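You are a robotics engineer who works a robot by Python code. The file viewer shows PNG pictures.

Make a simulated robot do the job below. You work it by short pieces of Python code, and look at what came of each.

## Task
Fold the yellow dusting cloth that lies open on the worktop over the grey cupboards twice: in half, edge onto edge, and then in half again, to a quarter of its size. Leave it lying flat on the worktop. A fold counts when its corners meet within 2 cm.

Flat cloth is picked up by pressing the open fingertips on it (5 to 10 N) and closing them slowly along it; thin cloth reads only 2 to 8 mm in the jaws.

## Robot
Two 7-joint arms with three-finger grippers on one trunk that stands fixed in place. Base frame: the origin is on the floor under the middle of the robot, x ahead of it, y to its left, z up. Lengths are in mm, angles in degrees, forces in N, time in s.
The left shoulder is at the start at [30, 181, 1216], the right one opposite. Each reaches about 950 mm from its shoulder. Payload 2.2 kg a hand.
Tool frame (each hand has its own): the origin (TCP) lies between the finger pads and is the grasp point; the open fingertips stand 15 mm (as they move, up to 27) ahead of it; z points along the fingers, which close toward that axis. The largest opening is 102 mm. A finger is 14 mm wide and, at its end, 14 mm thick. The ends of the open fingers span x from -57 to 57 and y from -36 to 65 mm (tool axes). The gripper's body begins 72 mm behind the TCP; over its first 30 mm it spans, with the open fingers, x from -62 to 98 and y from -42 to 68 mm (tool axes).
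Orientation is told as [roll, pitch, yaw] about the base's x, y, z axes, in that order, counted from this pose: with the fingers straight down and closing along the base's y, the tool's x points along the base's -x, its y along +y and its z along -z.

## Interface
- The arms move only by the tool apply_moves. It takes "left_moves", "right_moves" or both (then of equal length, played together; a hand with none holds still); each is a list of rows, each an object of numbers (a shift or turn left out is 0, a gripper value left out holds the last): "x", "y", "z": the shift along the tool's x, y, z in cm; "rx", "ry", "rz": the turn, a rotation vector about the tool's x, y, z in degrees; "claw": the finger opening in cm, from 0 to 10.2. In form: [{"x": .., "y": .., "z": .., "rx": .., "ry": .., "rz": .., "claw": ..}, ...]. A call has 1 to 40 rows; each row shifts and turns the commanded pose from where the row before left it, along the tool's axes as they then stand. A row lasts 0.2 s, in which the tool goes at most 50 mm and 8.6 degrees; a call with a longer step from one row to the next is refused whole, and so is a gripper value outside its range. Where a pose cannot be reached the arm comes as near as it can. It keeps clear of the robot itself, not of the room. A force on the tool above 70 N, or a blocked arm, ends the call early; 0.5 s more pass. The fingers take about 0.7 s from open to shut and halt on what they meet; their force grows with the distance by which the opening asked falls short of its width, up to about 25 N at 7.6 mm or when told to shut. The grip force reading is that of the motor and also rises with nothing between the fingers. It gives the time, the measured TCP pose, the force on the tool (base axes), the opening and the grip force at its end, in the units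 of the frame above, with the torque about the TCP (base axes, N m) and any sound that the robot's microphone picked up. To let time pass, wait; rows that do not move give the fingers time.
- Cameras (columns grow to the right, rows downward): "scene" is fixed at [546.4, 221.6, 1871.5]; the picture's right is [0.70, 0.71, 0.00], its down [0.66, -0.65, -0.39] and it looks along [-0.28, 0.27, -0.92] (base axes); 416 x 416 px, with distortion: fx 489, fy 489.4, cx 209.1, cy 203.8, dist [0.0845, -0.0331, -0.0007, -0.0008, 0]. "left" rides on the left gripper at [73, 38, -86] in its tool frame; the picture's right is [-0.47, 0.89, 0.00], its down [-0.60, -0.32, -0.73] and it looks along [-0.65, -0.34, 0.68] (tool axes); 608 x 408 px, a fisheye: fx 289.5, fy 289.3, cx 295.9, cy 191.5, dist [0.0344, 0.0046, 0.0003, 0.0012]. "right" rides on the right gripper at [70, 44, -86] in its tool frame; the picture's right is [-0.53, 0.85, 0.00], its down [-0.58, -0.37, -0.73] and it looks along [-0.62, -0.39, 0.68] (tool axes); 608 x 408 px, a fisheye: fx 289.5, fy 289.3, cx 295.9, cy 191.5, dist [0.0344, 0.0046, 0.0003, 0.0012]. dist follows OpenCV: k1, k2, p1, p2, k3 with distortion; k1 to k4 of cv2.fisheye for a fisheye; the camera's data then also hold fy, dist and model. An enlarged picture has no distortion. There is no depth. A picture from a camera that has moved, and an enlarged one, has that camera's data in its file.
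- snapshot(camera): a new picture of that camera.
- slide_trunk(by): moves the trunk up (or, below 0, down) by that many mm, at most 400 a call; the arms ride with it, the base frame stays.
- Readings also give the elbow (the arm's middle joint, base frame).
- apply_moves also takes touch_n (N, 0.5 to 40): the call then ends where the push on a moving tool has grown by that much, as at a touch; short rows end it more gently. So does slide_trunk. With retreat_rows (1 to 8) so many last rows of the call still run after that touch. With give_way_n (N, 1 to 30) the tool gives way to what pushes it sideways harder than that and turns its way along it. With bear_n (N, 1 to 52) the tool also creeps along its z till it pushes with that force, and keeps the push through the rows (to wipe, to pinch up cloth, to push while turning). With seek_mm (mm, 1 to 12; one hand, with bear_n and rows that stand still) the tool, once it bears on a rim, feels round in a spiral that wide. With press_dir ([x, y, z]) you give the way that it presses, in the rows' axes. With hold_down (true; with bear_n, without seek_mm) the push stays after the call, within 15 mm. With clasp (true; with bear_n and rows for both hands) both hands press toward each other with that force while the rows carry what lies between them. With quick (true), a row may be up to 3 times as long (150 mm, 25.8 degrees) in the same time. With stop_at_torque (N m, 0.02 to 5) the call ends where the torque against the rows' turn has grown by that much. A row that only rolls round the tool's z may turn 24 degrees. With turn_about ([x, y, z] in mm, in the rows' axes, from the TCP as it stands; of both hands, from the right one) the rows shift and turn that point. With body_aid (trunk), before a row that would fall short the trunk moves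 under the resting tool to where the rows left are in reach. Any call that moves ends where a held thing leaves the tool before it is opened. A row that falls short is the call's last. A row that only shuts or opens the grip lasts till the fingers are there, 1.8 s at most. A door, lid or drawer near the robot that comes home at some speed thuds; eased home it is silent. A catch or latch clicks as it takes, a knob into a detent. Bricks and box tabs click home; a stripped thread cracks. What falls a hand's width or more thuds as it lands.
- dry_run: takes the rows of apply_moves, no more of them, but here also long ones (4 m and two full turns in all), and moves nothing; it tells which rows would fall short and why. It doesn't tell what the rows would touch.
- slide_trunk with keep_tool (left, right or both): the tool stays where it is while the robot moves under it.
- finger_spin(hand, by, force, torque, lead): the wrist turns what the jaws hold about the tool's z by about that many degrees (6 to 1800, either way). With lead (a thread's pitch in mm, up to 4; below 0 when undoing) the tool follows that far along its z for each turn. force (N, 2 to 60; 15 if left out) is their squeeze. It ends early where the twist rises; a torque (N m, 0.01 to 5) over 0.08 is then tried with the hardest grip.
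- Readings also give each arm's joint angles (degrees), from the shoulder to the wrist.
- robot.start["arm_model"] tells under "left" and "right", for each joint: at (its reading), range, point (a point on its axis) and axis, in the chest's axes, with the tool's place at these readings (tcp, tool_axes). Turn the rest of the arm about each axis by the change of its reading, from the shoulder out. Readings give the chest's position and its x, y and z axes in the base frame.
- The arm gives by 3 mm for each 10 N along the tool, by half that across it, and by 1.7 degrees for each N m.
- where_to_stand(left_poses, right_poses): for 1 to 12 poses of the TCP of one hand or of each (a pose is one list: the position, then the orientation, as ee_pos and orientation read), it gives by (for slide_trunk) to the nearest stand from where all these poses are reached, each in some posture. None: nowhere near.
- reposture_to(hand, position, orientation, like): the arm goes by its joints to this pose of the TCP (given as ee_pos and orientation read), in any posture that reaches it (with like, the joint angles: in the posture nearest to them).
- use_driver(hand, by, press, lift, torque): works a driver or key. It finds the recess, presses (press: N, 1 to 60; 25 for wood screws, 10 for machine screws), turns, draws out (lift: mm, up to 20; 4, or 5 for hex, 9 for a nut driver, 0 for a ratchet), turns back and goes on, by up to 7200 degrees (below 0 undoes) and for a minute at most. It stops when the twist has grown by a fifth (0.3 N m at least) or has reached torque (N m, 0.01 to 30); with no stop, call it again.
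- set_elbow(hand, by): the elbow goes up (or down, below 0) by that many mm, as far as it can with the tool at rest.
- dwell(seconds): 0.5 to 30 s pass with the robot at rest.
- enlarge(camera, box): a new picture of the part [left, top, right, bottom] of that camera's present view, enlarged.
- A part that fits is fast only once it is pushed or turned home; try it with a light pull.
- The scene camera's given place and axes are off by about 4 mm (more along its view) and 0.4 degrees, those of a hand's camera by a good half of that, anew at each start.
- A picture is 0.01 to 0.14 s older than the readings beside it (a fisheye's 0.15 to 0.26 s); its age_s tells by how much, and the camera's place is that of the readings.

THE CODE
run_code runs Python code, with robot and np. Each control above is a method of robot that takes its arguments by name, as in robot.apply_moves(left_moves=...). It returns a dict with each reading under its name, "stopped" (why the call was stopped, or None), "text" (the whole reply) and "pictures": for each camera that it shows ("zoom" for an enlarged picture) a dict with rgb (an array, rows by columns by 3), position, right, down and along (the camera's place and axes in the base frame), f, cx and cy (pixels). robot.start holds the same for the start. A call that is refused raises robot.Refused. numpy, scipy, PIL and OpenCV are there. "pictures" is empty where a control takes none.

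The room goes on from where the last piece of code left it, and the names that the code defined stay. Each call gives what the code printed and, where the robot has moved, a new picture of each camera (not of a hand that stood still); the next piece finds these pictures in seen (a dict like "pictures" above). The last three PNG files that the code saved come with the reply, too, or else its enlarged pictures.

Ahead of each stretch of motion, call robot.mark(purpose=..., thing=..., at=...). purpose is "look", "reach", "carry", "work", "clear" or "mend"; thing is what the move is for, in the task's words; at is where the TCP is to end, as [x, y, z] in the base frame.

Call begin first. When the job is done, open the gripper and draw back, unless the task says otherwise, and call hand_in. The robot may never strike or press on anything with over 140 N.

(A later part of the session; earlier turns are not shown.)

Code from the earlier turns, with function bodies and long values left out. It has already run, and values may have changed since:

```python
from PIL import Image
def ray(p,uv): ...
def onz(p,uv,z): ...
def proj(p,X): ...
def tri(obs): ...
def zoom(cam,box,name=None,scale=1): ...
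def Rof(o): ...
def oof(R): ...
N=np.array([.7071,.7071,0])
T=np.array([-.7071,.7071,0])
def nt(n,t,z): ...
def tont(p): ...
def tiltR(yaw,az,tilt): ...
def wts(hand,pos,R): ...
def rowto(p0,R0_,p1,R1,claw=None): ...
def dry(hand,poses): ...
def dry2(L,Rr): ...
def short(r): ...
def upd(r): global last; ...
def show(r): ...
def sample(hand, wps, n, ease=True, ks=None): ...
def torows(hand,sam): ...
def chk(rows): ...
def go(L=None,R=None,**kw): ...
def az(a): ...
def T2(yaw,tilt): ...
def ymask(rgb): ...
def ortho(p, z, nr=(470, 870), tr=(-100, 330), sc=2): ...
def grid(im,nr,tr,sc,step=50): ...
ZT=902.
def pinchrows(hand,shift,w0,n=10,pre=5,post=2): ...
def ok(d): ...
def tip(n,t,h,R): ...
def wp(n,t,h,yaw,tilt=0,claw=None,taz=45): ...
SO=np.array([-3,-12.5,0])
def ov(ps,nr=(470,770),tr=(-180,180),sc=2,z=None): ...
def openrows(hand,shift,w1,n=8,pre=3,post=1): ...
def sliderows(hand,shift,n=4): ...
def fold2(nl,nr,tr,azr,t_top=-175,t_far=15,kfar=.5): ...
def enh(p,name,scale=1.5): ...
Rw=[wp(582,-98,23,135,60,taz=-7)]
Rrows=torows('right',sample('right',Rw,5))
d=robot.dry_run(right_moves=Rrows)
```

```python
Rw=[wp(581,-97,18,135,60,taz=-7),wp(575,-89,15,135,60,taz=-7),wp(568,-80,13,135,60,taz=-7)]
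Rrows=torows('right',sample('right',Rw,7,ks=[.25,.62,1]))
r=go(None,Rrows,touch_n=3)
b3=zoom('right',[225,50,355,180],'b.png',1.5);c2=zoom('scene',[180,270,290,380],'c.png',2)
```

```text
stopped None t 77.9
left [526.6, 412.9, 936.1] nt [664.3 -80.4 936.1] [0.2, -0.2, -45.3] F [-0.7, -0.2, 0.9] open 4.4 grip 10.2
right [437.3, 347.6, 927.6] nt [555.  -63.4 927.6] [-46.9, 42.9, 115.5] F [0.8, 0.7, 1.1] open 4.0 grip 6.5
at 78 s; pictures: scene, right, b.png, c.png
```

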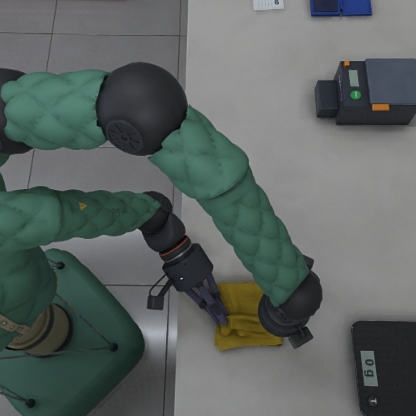

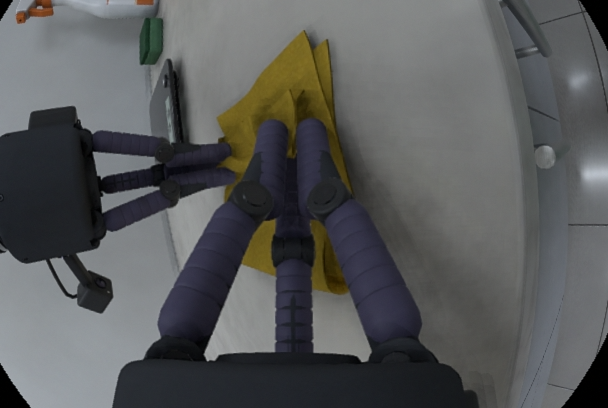

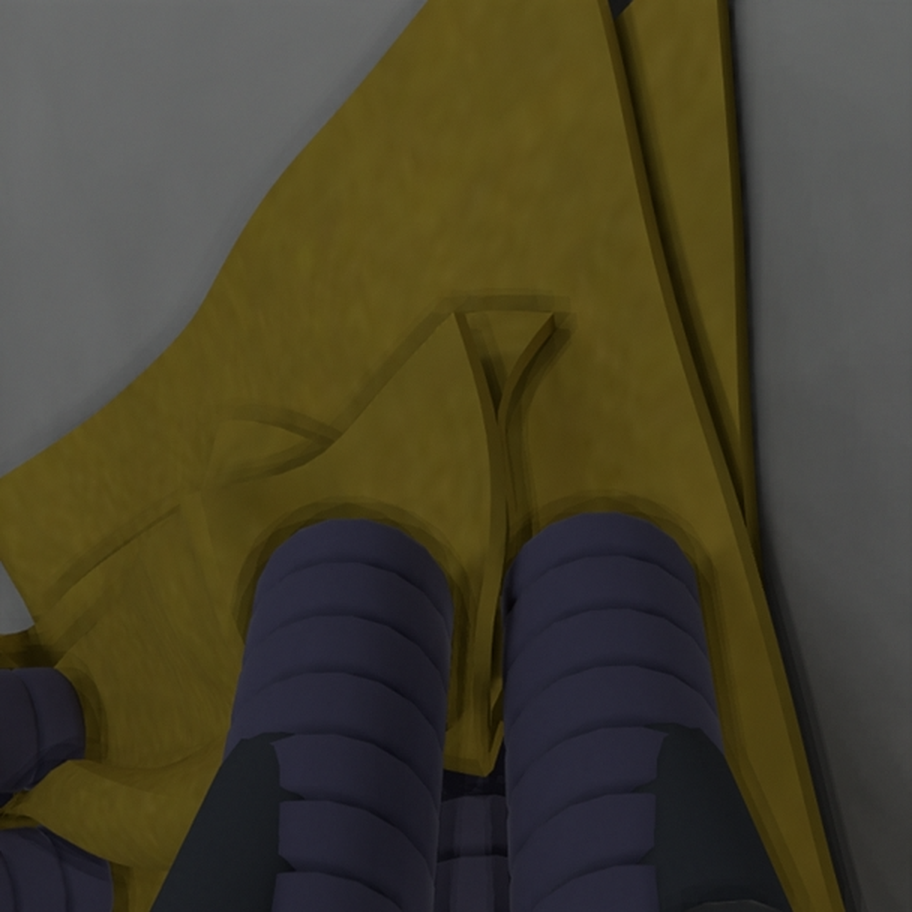

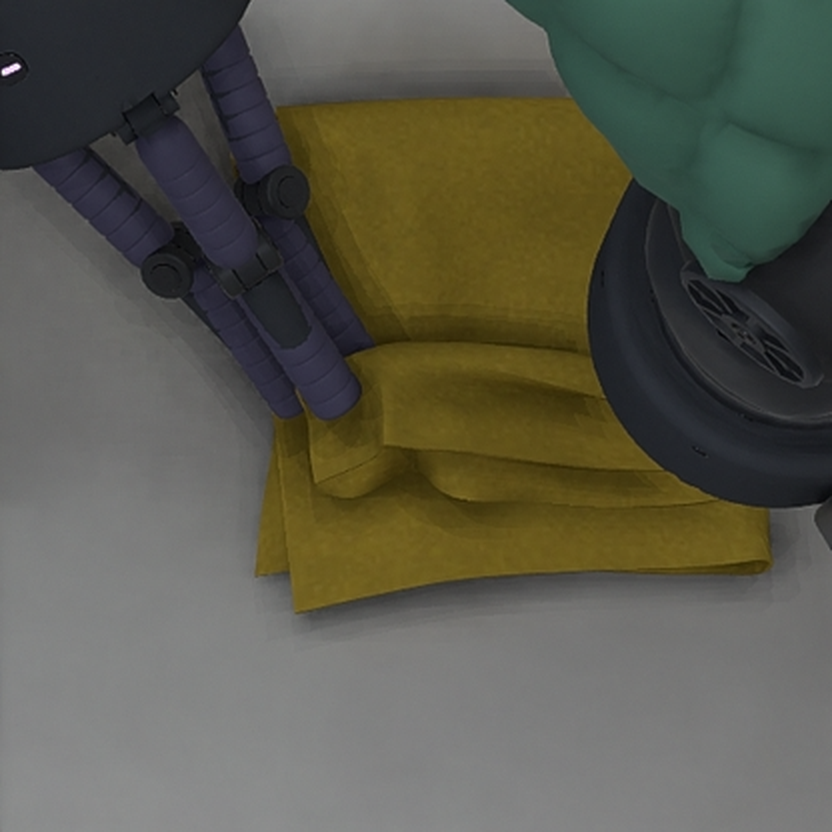

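```python
Rw=[wp(568,-79,11.5,135,35,taz=-7),wp(567,-78,9.5,135,15,taz=-7),wp(567,-78,8,135,0)]
Rrows=torows('right',sample('right',Rw,10,ks=[25/60,45/60,1]))
print(chk(Rrows));d=robot.dry_run(right_moves=Rrows);print(d['text'])
if ok(d):
    robot.mark(purpose='work',thing='yellow dusting cloth: second fold, set the near corner down',at=Rw[-1][0].round(0).tolist())
    r=go(None,Rrows)
    b2=zoom('right',[110,10,400,240],'b.png',1.5);c2=zoom('scene',[205,275,295,365],'c.png',2)
```

```text
(np.float64(2.8), np.float64(6.9))
every row is in reach
stopped None t 81.3
left [526.8, 413.0, 936.1] nt [664.5 -80.5 936.1] [0.2, -0.2, -45.3] F [-0.6, 0.1, 0.0] open 4.4 grip 10.1
right [455.9, 346.3, 935.1] nt [567.2 -77.5 935.1] [-0.4, 0.3, 135.3] F [-0.5, 0.6, 2.0] open 2.8 grip 24.8
at 81 s; pictures: scene, right, b.png, c.png
```

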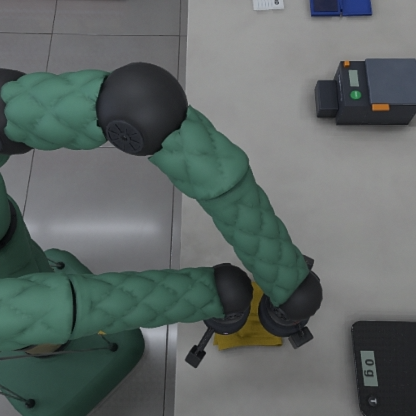

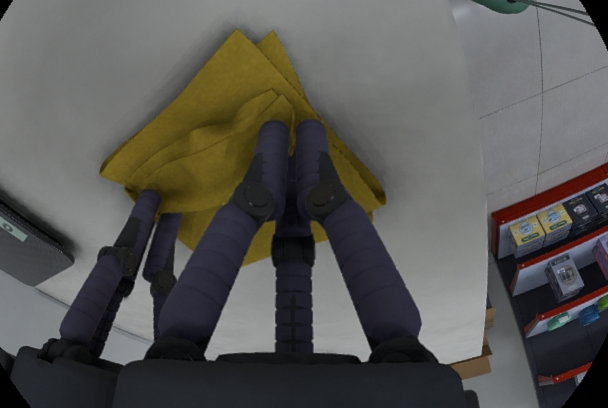

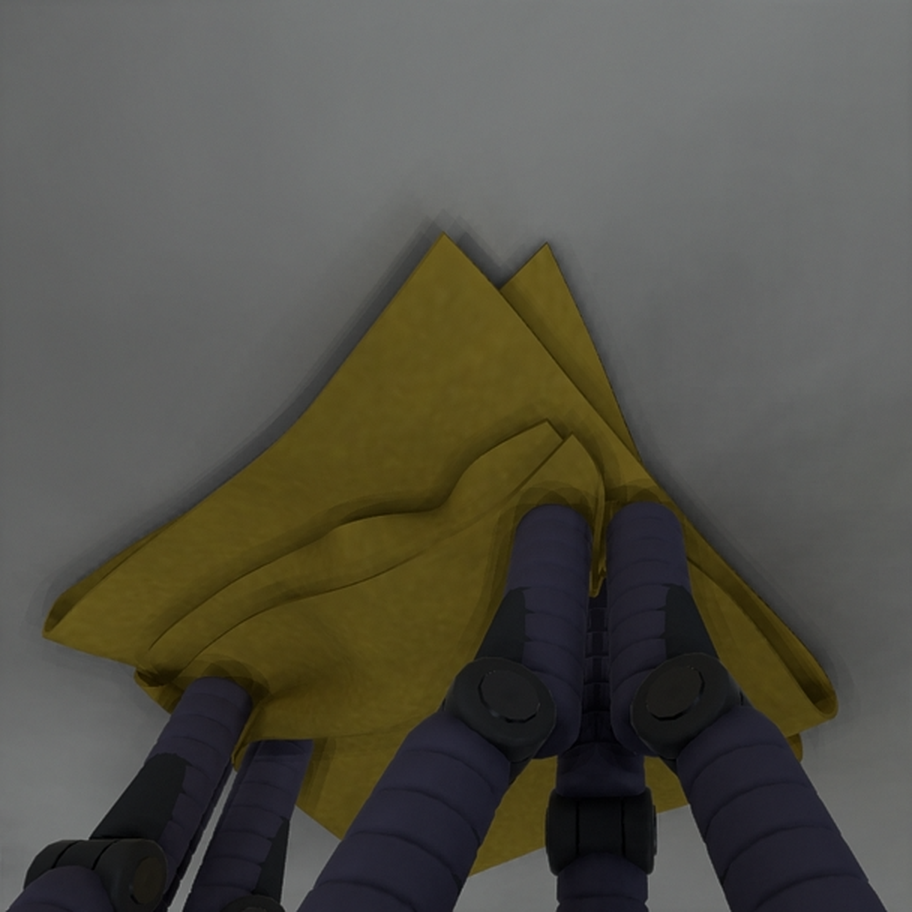

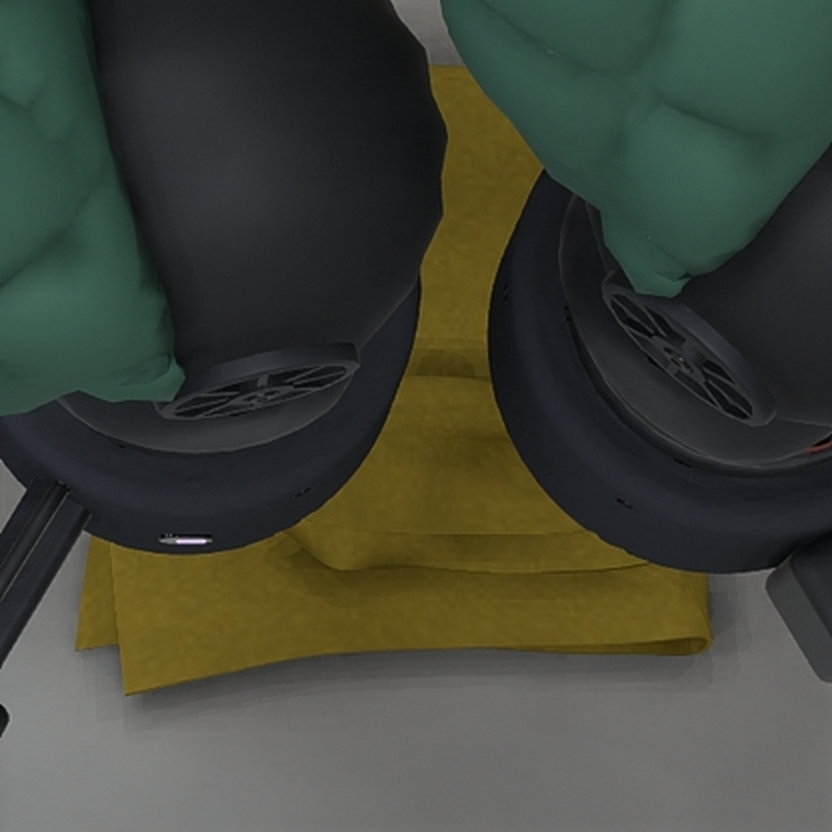

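```python
print('C',tont(onz(b2,np.array([(443,233)])/1.5,ZT+4)).round(1),'D',tont(onz(b2,np.array([(548,242)])/1.5,ZT)).round(1))
print('B',tont(onz(b2,np.array([(548,421)])/1.5,ZT+9)).round(1),'A',tont(onz(b2,np.array([(572,434)])/1.5,ZT+13)).round(1))
print('fold corners low/top',tont(onz(b2,np.array([(43,634)])/1.5,ZT+8)).round(1),tont(onz(b2,np.array([(135,677)])/1.5,ZT+12)).round(1))
print('scene C,D,fold',(tont(onz(c2,np.array([(125,694),(76,650),(710,645),(440,67),(450,572),(450,534)])/2,ZT+4))+SO).round(1))
```

```text
C [[ 559.  -133.8  906. ]] D [[ 548.  -124.4  902. ]]
B [[ 560.9 -105.3  911. ]] A [[ 557.5 -103.1  915. ]]
fold corners low/top [[ 679.9 -122.7  910. ]] [[ 670.1 -106.1  914. ]]
scene C,D,fold [[ 557.3 -136.3  906. ]
 [ 547.2 -127.6  906. ]
 [ 677.8 -125.7  906. ]
 [ 625.5   -5.   906. ]
 [ 624.6 -111.4  906. ]
 [ 624.8 -103.7  906. ]]
at 81 s; pictures: none, as the robot has not moved
```

```python
robot.mark(purpose='work',thing='yellow dusting cloth: second fold, spread the hem flat',at=nt(674,-91,935).round(0).tolist())
r=go(openrows('left',N*9.3-T*11,4.2,pre=2),openrows('right',-N*9.3-T*12,4.2,pre=2),bear_n=2)
b2=zoom('right',[90,10,420,260],'b.png',1.5);c2=zoom('scene',[205,275,295,365],'c.png',2);a=zoom('left',[30,0,400,280],'a.png',1.5)
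```

```text
stopped None t 83.8
left [542.9, 412.6, 931.6] nt [675.6 -92.1 931.6] [0.2, -0.2, -45.3] F [-0.7, -0.9, 2.3] open 40.2 grip 0.4
right [457.6, 331.4, 932.4] nt [557.9 -89.2 932.4] [-0.2, 0.3, 135.1] F [-0.1, 0.0, 0.7] open 39.7 grip 0.1
at 84 s; pictures: scene, right, left, b.png, c.png, a.png
```

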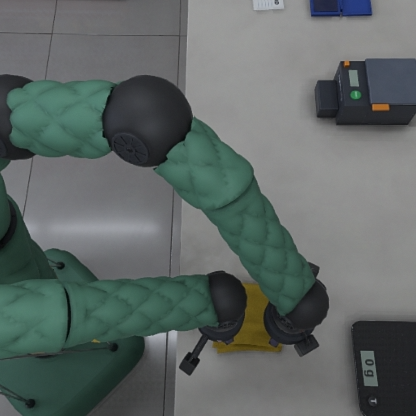

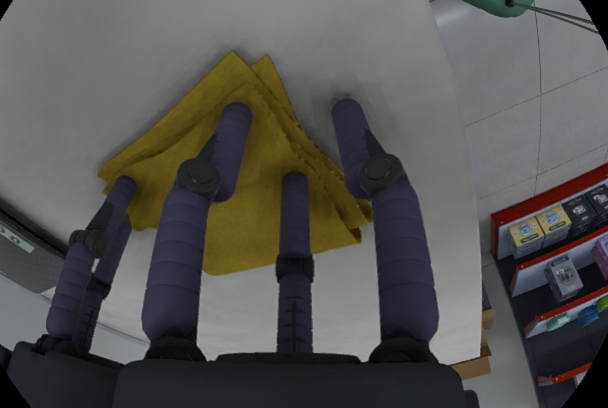

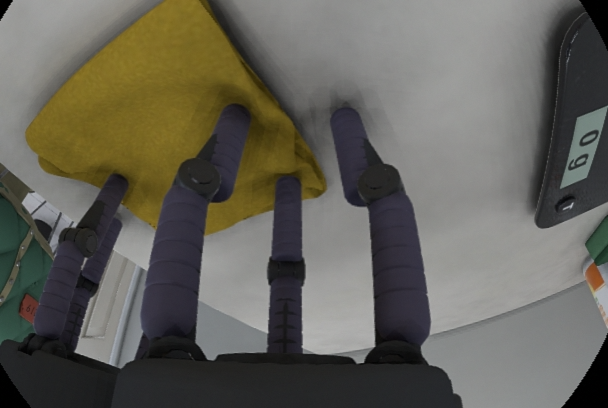

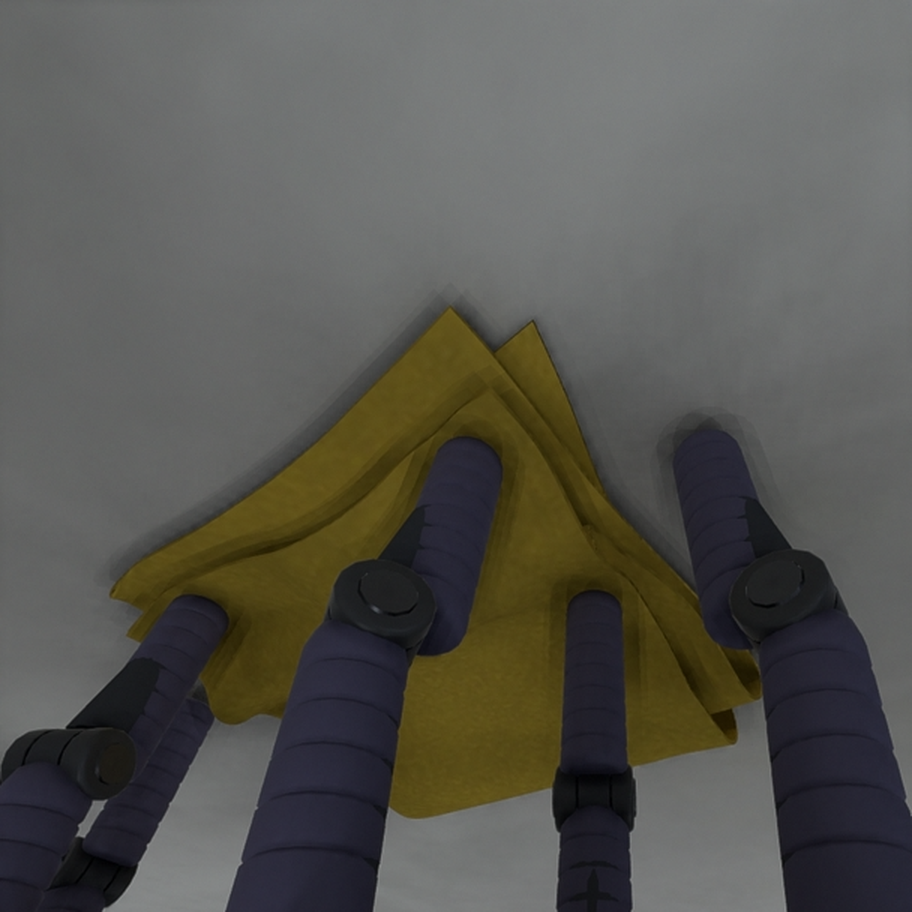

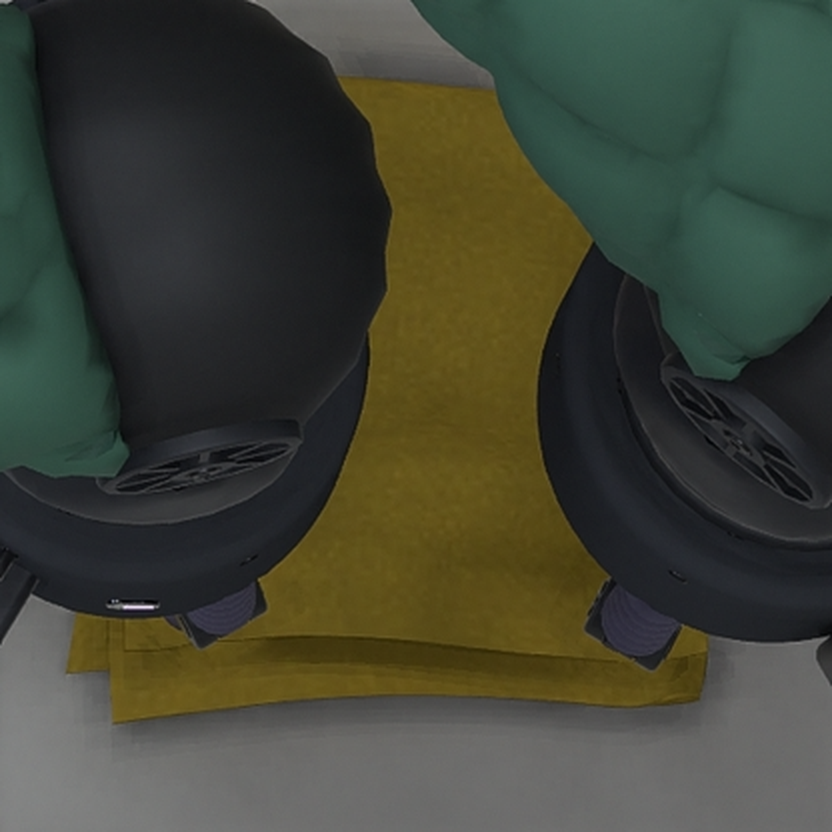

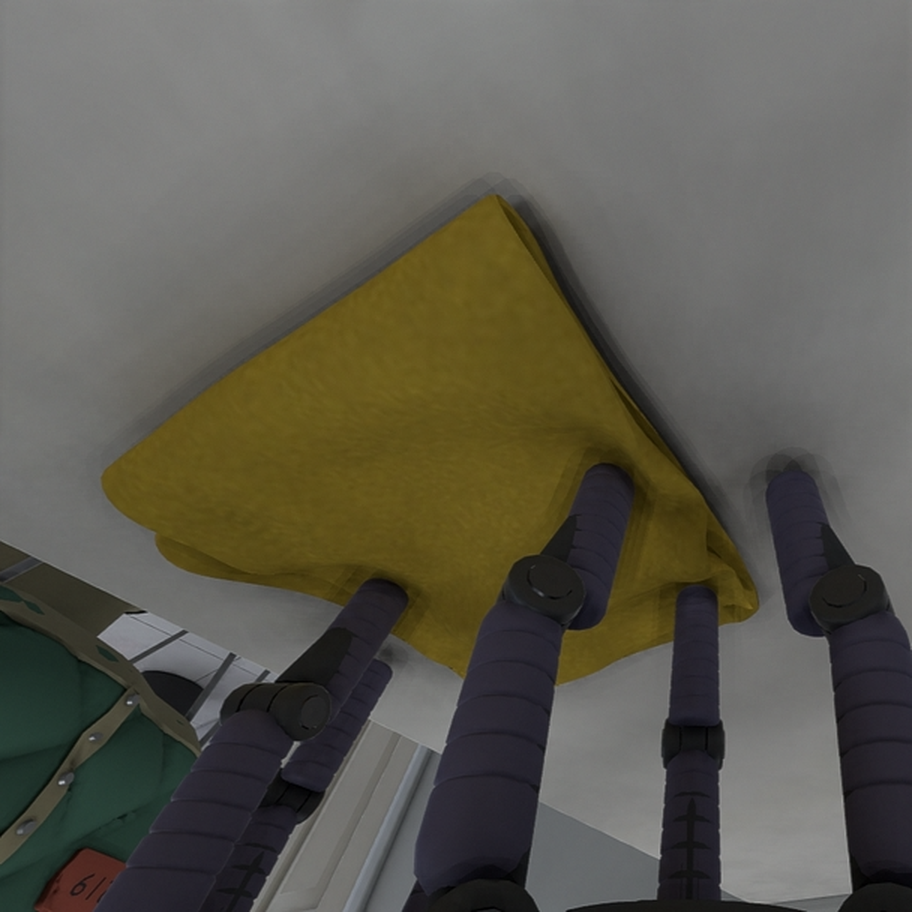

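```python
b3=zoom('right',[200,35,330,165],'b.png',1.5)
b4=zoom('right',[90,60,260,230]);enh(b4,'a.png')
c3=zoom('scene',[212,305,282,375]);enh(c3,'c.png',2)
print('C',tont(onz(b2,np.array([(450,306)])/1.5,ZT+4)).round(1),'D',tont(onz(b2,np.array([(533,320)])/1.5,ZT)).round(1),'A',tont(onz(b2,np.array([(489,386)])/1.5,ZT+10)).round(1))
print('scene C,D,A,fold',(tont(onz(c2,np.array([(113,722),(66,673),(126,651),(700,700),(706,650),(440,83)])/2,ZT+4))+SO).round(1))
```

```text
C [[ 553.7 -140.3  906. ]] D [[ 544.2 -130.   902. ]] A [[ 554.6 -127.7  912. ]]
scene C,D,A,fold [[ 554.8 -141.8  906. ]
 [ 545.1 -132.2  906. ]
 [ 557.5 -127.7  906. ]
 [ 675.2 -136.6  906. ]
 [ 676.9 -126.7  906. ]
 [ 625.4   -8.5  906. ]]
at 84 s; pictures: b.png, a.png, c.png
```

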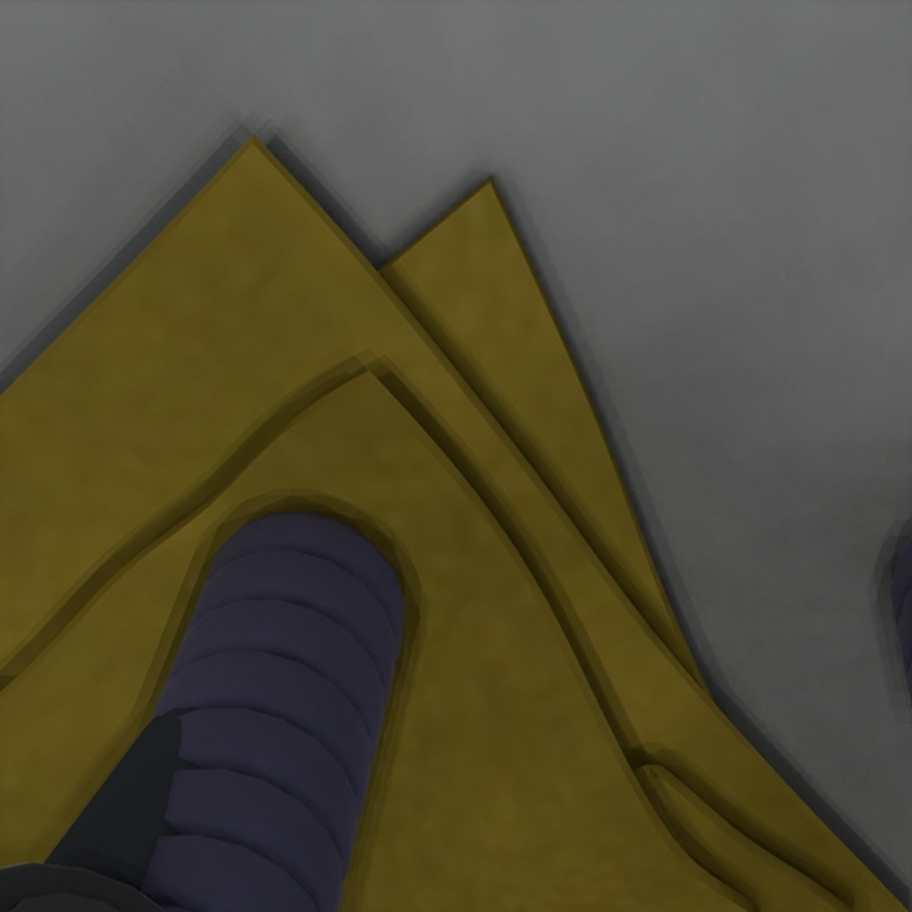

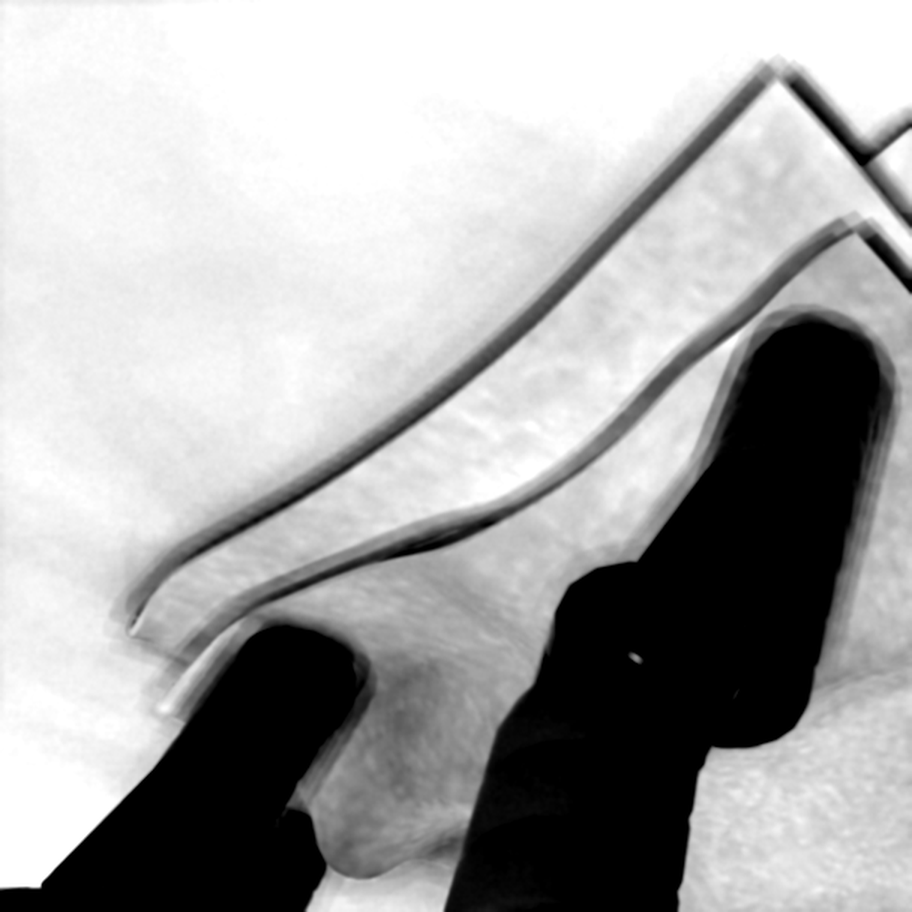

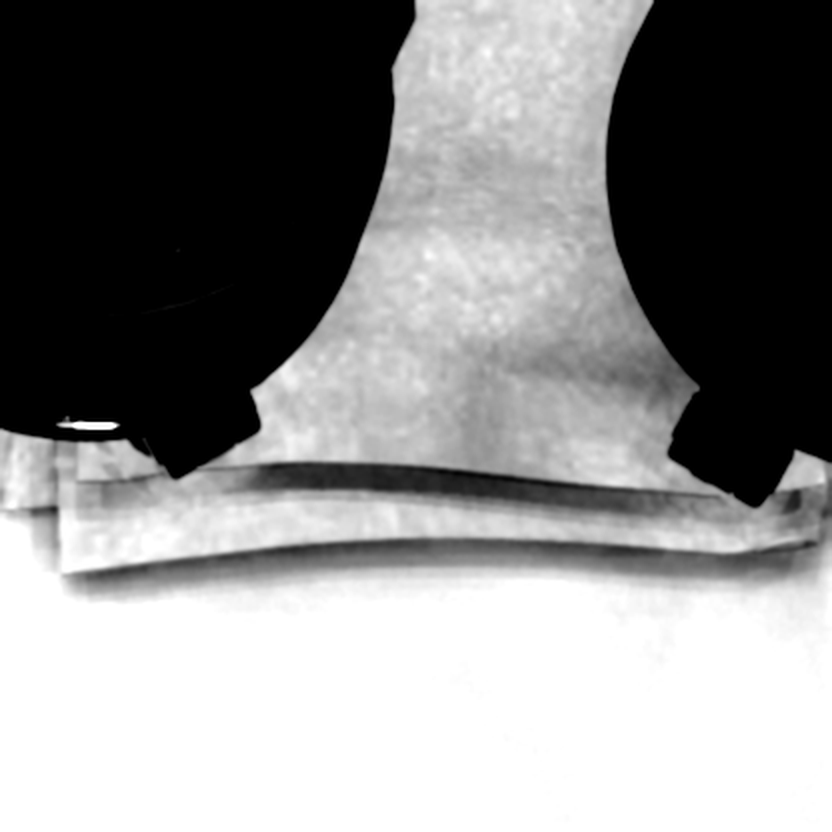

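```python
b3=zoom('right',[255,95,365,205],'b.png',1.5);enh(b3,'a.png')
a3=zoom('left',[235,100,345,210],'c.png',1.5)
```

```text
at 84 s; pictures: b.png, a.png, c.png
```

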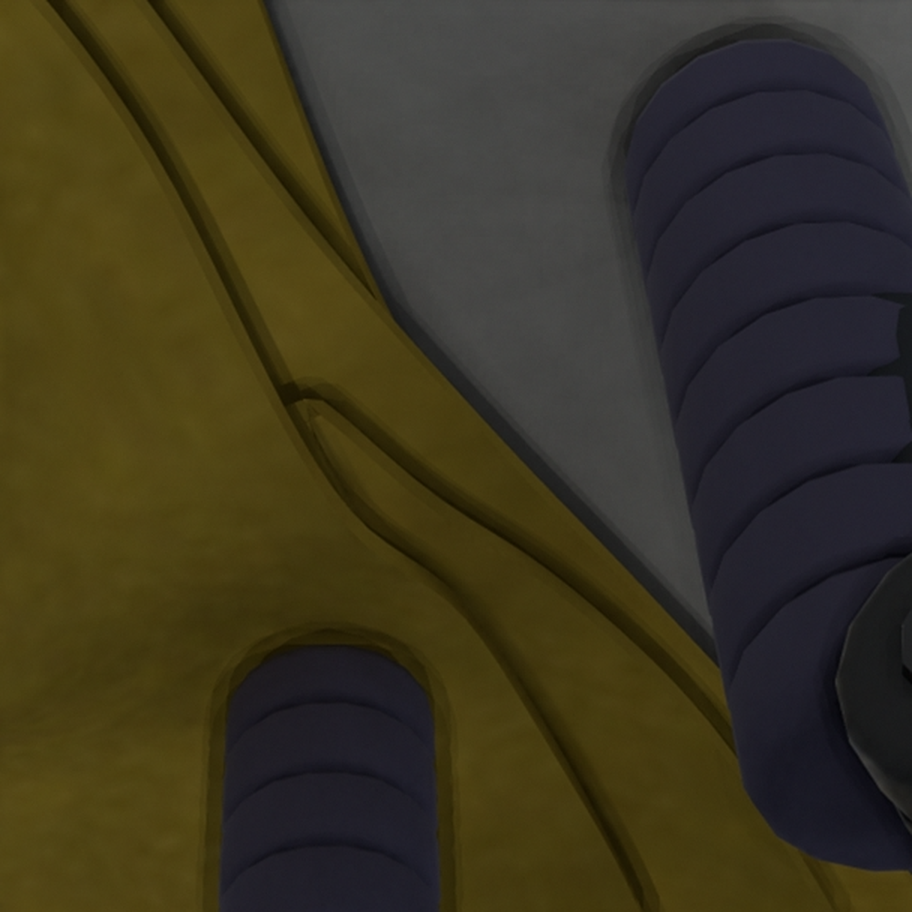

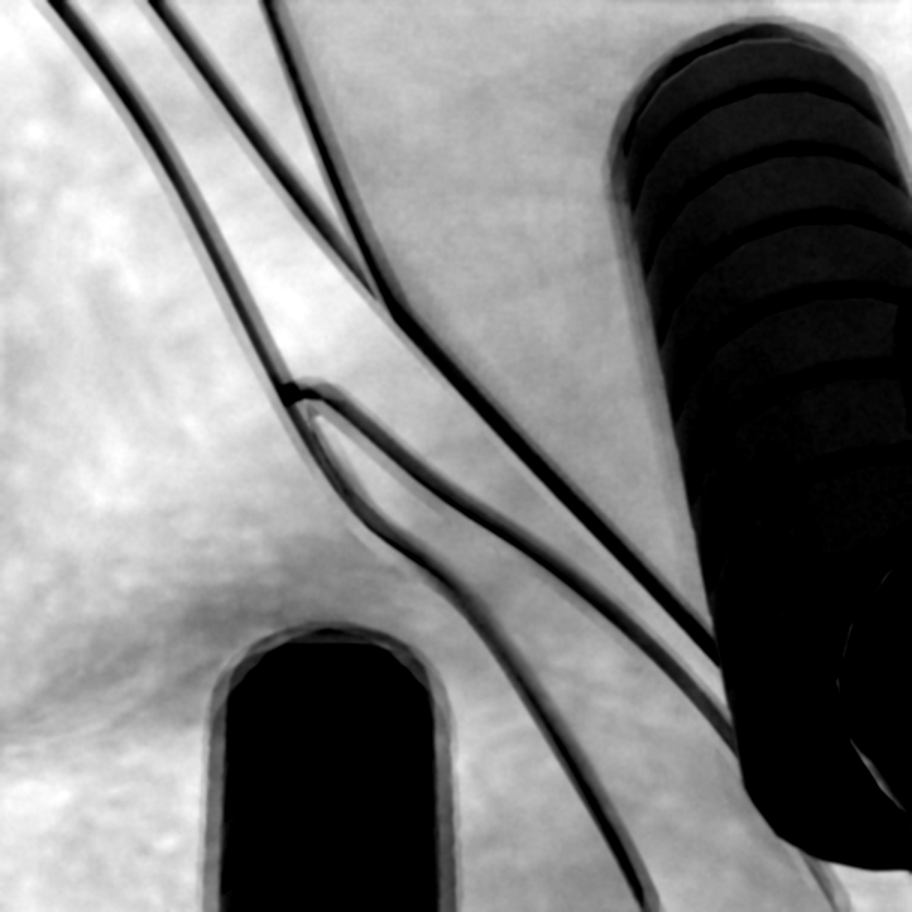

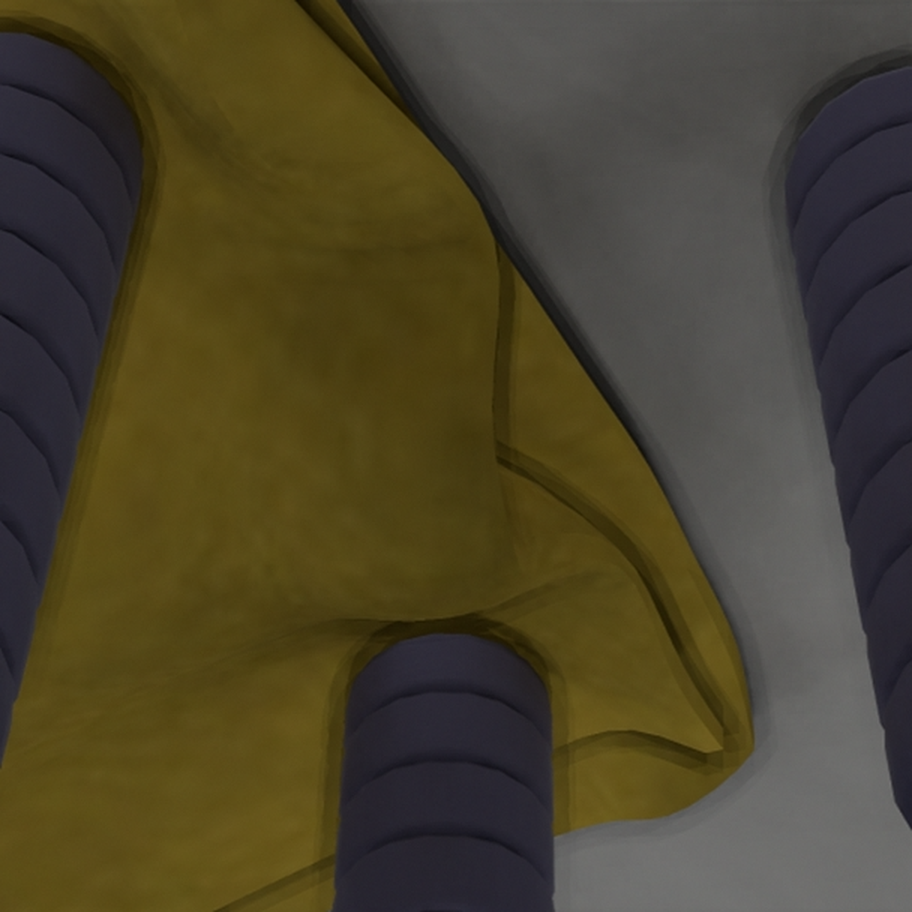

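```python
Rw=[wp(553,-93,28,132,5,4.8,taz=73),wp(505,-140,35,105,52,8.0,taz=73)]
Rrows=torows('right',sample('right',Rw,11,ks=[.2,1]))
print(chk(Rrows));d=robot.dry_run(right_moves=Rrows);print(d['text'])
Rf=Rw[-1][1];cam=Rw[-1][0]+Rf@np.array([70,44,-86]);print('cam',tont(cam),[ (Rw[-1][0]+Rf@np.array([47*np.cos(q),47*np.sin(q),22]))[2].round(0) for q in np.radians([90,210,330])])
if ok(d):
    robot.mark(purpose='look',thing='yellow dusting cloth: the hidden corner between the layers',at=Rw[-1][0].round(0).tolist())
    r=go(None,Rrows)
    pR=r['pictures'].get('right') or robot.snapshot(camera='right')['pictures']['right']
    uv=proj(pR,[nt(555,-120,908)])[0];print(uv)
    b3=zoom('right',[int(uv[0]-55),int(uv[1]-55),int(uv[0]+55),int(uv[1]+55)],'b.png',1.5)
    b2=zoom('right',[int(uv[0]-150),max(0,int(uv[1]-150)),int(uv[0]+150),int(uv[1]+150)],'a.png',1.5)
    c2=zoom('scene',[205,275,295,365],'c.png',2)
```

```text
(np.float64(13.7), np.float64(6.9))
every row is in reach
cam [ 382.7131141  -204.76435535  940.18584094] [np.float64(919.0), np.float64(976.0), np.float64(921.0)]
stopped None t 87.8
left [543.0, 412.7, 931.6] nt [675.8 -92.1 931.6] [0.3, -0.3, -45.3] F [0.0, -0.1, 2.1] open 40.2 grip 0.1
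right [450.8, 239.5, 953.0] nt [ 488.1 -149.4  953. ] [-34.0, -42.2, 118.2] F [-0.2, 0.4, 0.6] open 77.9 grip 0.0
[286.07834346  97.0291247 ]
at 88 s; pictures: scene, right, b.png, a.png, c.png
```

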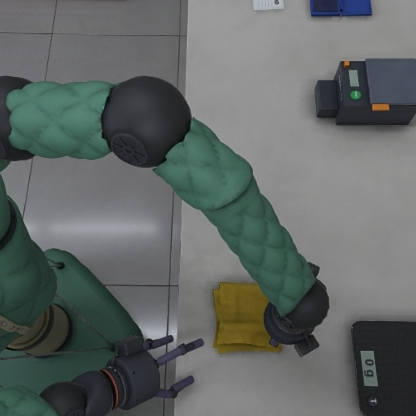

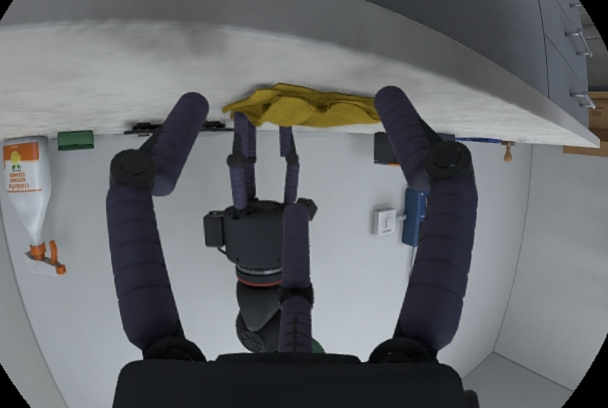

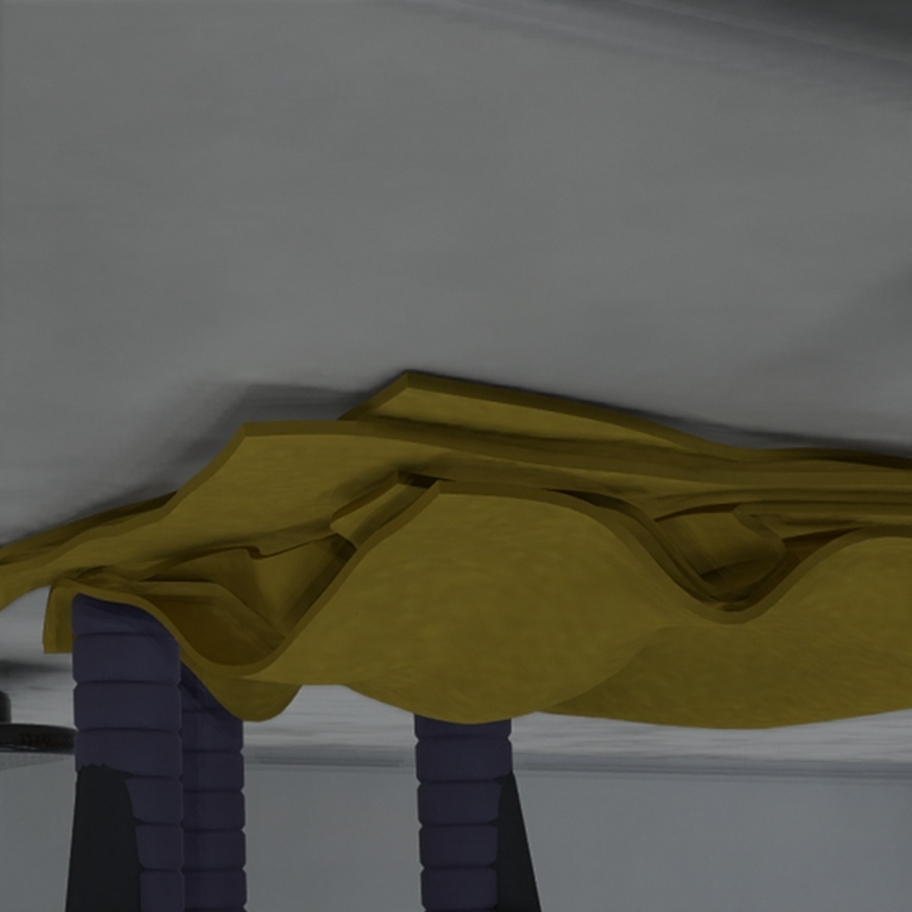

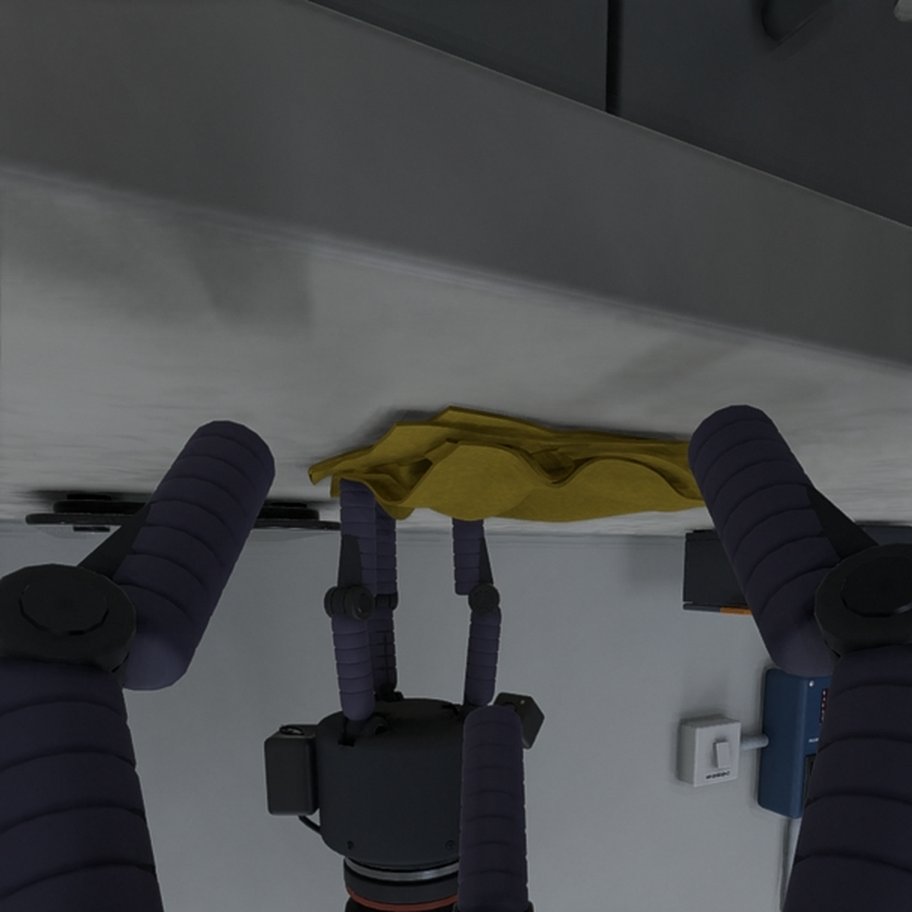

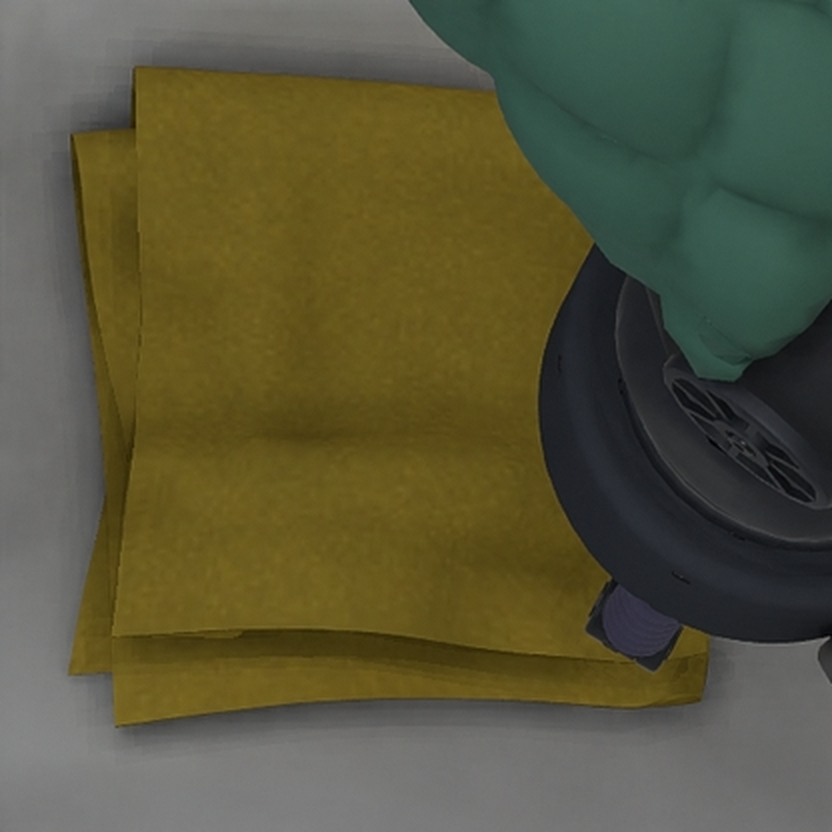

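```python
Image.fromarray(np.clip(b3['rgb'][::-1,::-1].astype(np.float32)*1.8,0,255).astype(np.uint8)).resize((1216,1216),Image.LANCZOS).save('b.png')
cs=dict(c2);cs['position']=c2['position']+nt(*SO)
pts={}
for nm,ub,uc in (('C',(245,428),(115,725)),('D',(408,378),(68,675)),('A',(438,487),(113,635))):
    X,e=tri([(b3,np.array(ub)/1.5),(cs,np.array(uc)/2)]);pts[nm]=tont(X);print(nm,tont(X).round(1),np.round(e,1))
for zz in (905,907,909,911): print('B at z',zz,tont(onz(b3,np.array([(400,478)])/1.5,zz)).round(1))
X,e=tri([(b3,np.array((333,527))/1.5),(cs,np.array((240,637))/2)]);print('B edge kink',tont(X).round(1),e)
def onplane(p,uv,nrm,val):
    d=ray(p,uv);t=(val-p['position']@nrm)/(d@nrm);return p['position']+d*t[:,None]
print('near-edge hump',tont(onplane(b3,np.array([(730,622)])/1.5,N,560)).round(1))
print('hem hump',tont(onplane(b3,np.array([(235,680)])/1.5,T,-125)).round(1))
print('silhouette',[tont(onplane(b3,np.array([(480,722),(750,728),(260,720)])/1.5,N,nn)).round(0).tolist() for nn in (590,620,670)])
c4=zoom('scene',[210,325,250,365],'c.png',2)
b5=zoom('right',[255,80,305,130]);Image.fromarray(np.clip(b5['rgb'][::-1,::-1].astype(np.float32)*1.8,0,255).astype(np.uint8)).resize((912,912),Image.LANCZOS).save('a.png')
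```

```text
C [ 554.9 -141.3  904.4] [1. 1.]
D [ 545.1 -131.   901.4] [1.2 1.2]
A [ 554.4 -123.9  907.9] [1. 1.]
B at z 905 [[ 567.  -120.6  905. ]]
B at z 907 [[ 556.7 -125.3  907. ]]
B at z 909 [[ 546.4 -130.   909. ]]
B at z 911 [[ 536.1 -134.6  911. ]]
B edge kink [ 580.4 -123.5  907.5] [np.float64(1.5160803008469066), np.float64(1.5160803008468067)]
near-edge hump [[560.  -88.8 917.3]]
hem hump [[ 601.1 -125.   920.6]]
silhouette [[[590.0, -101.0, 925.0], [590.0, -66.0, 925.0], [590.0, -126.0, 926.0]], [[620.0, -86.0, 923.0], [620.0, -47.0, 923.0], [620.0, -115.0, 923.0]], [[670.0, -62.0, 919.0], [670.0, -13.0, 919.0], [670.0, -96.0, 920.0]]]
at 88 s; pictures: b.png, c.png, a.png
```

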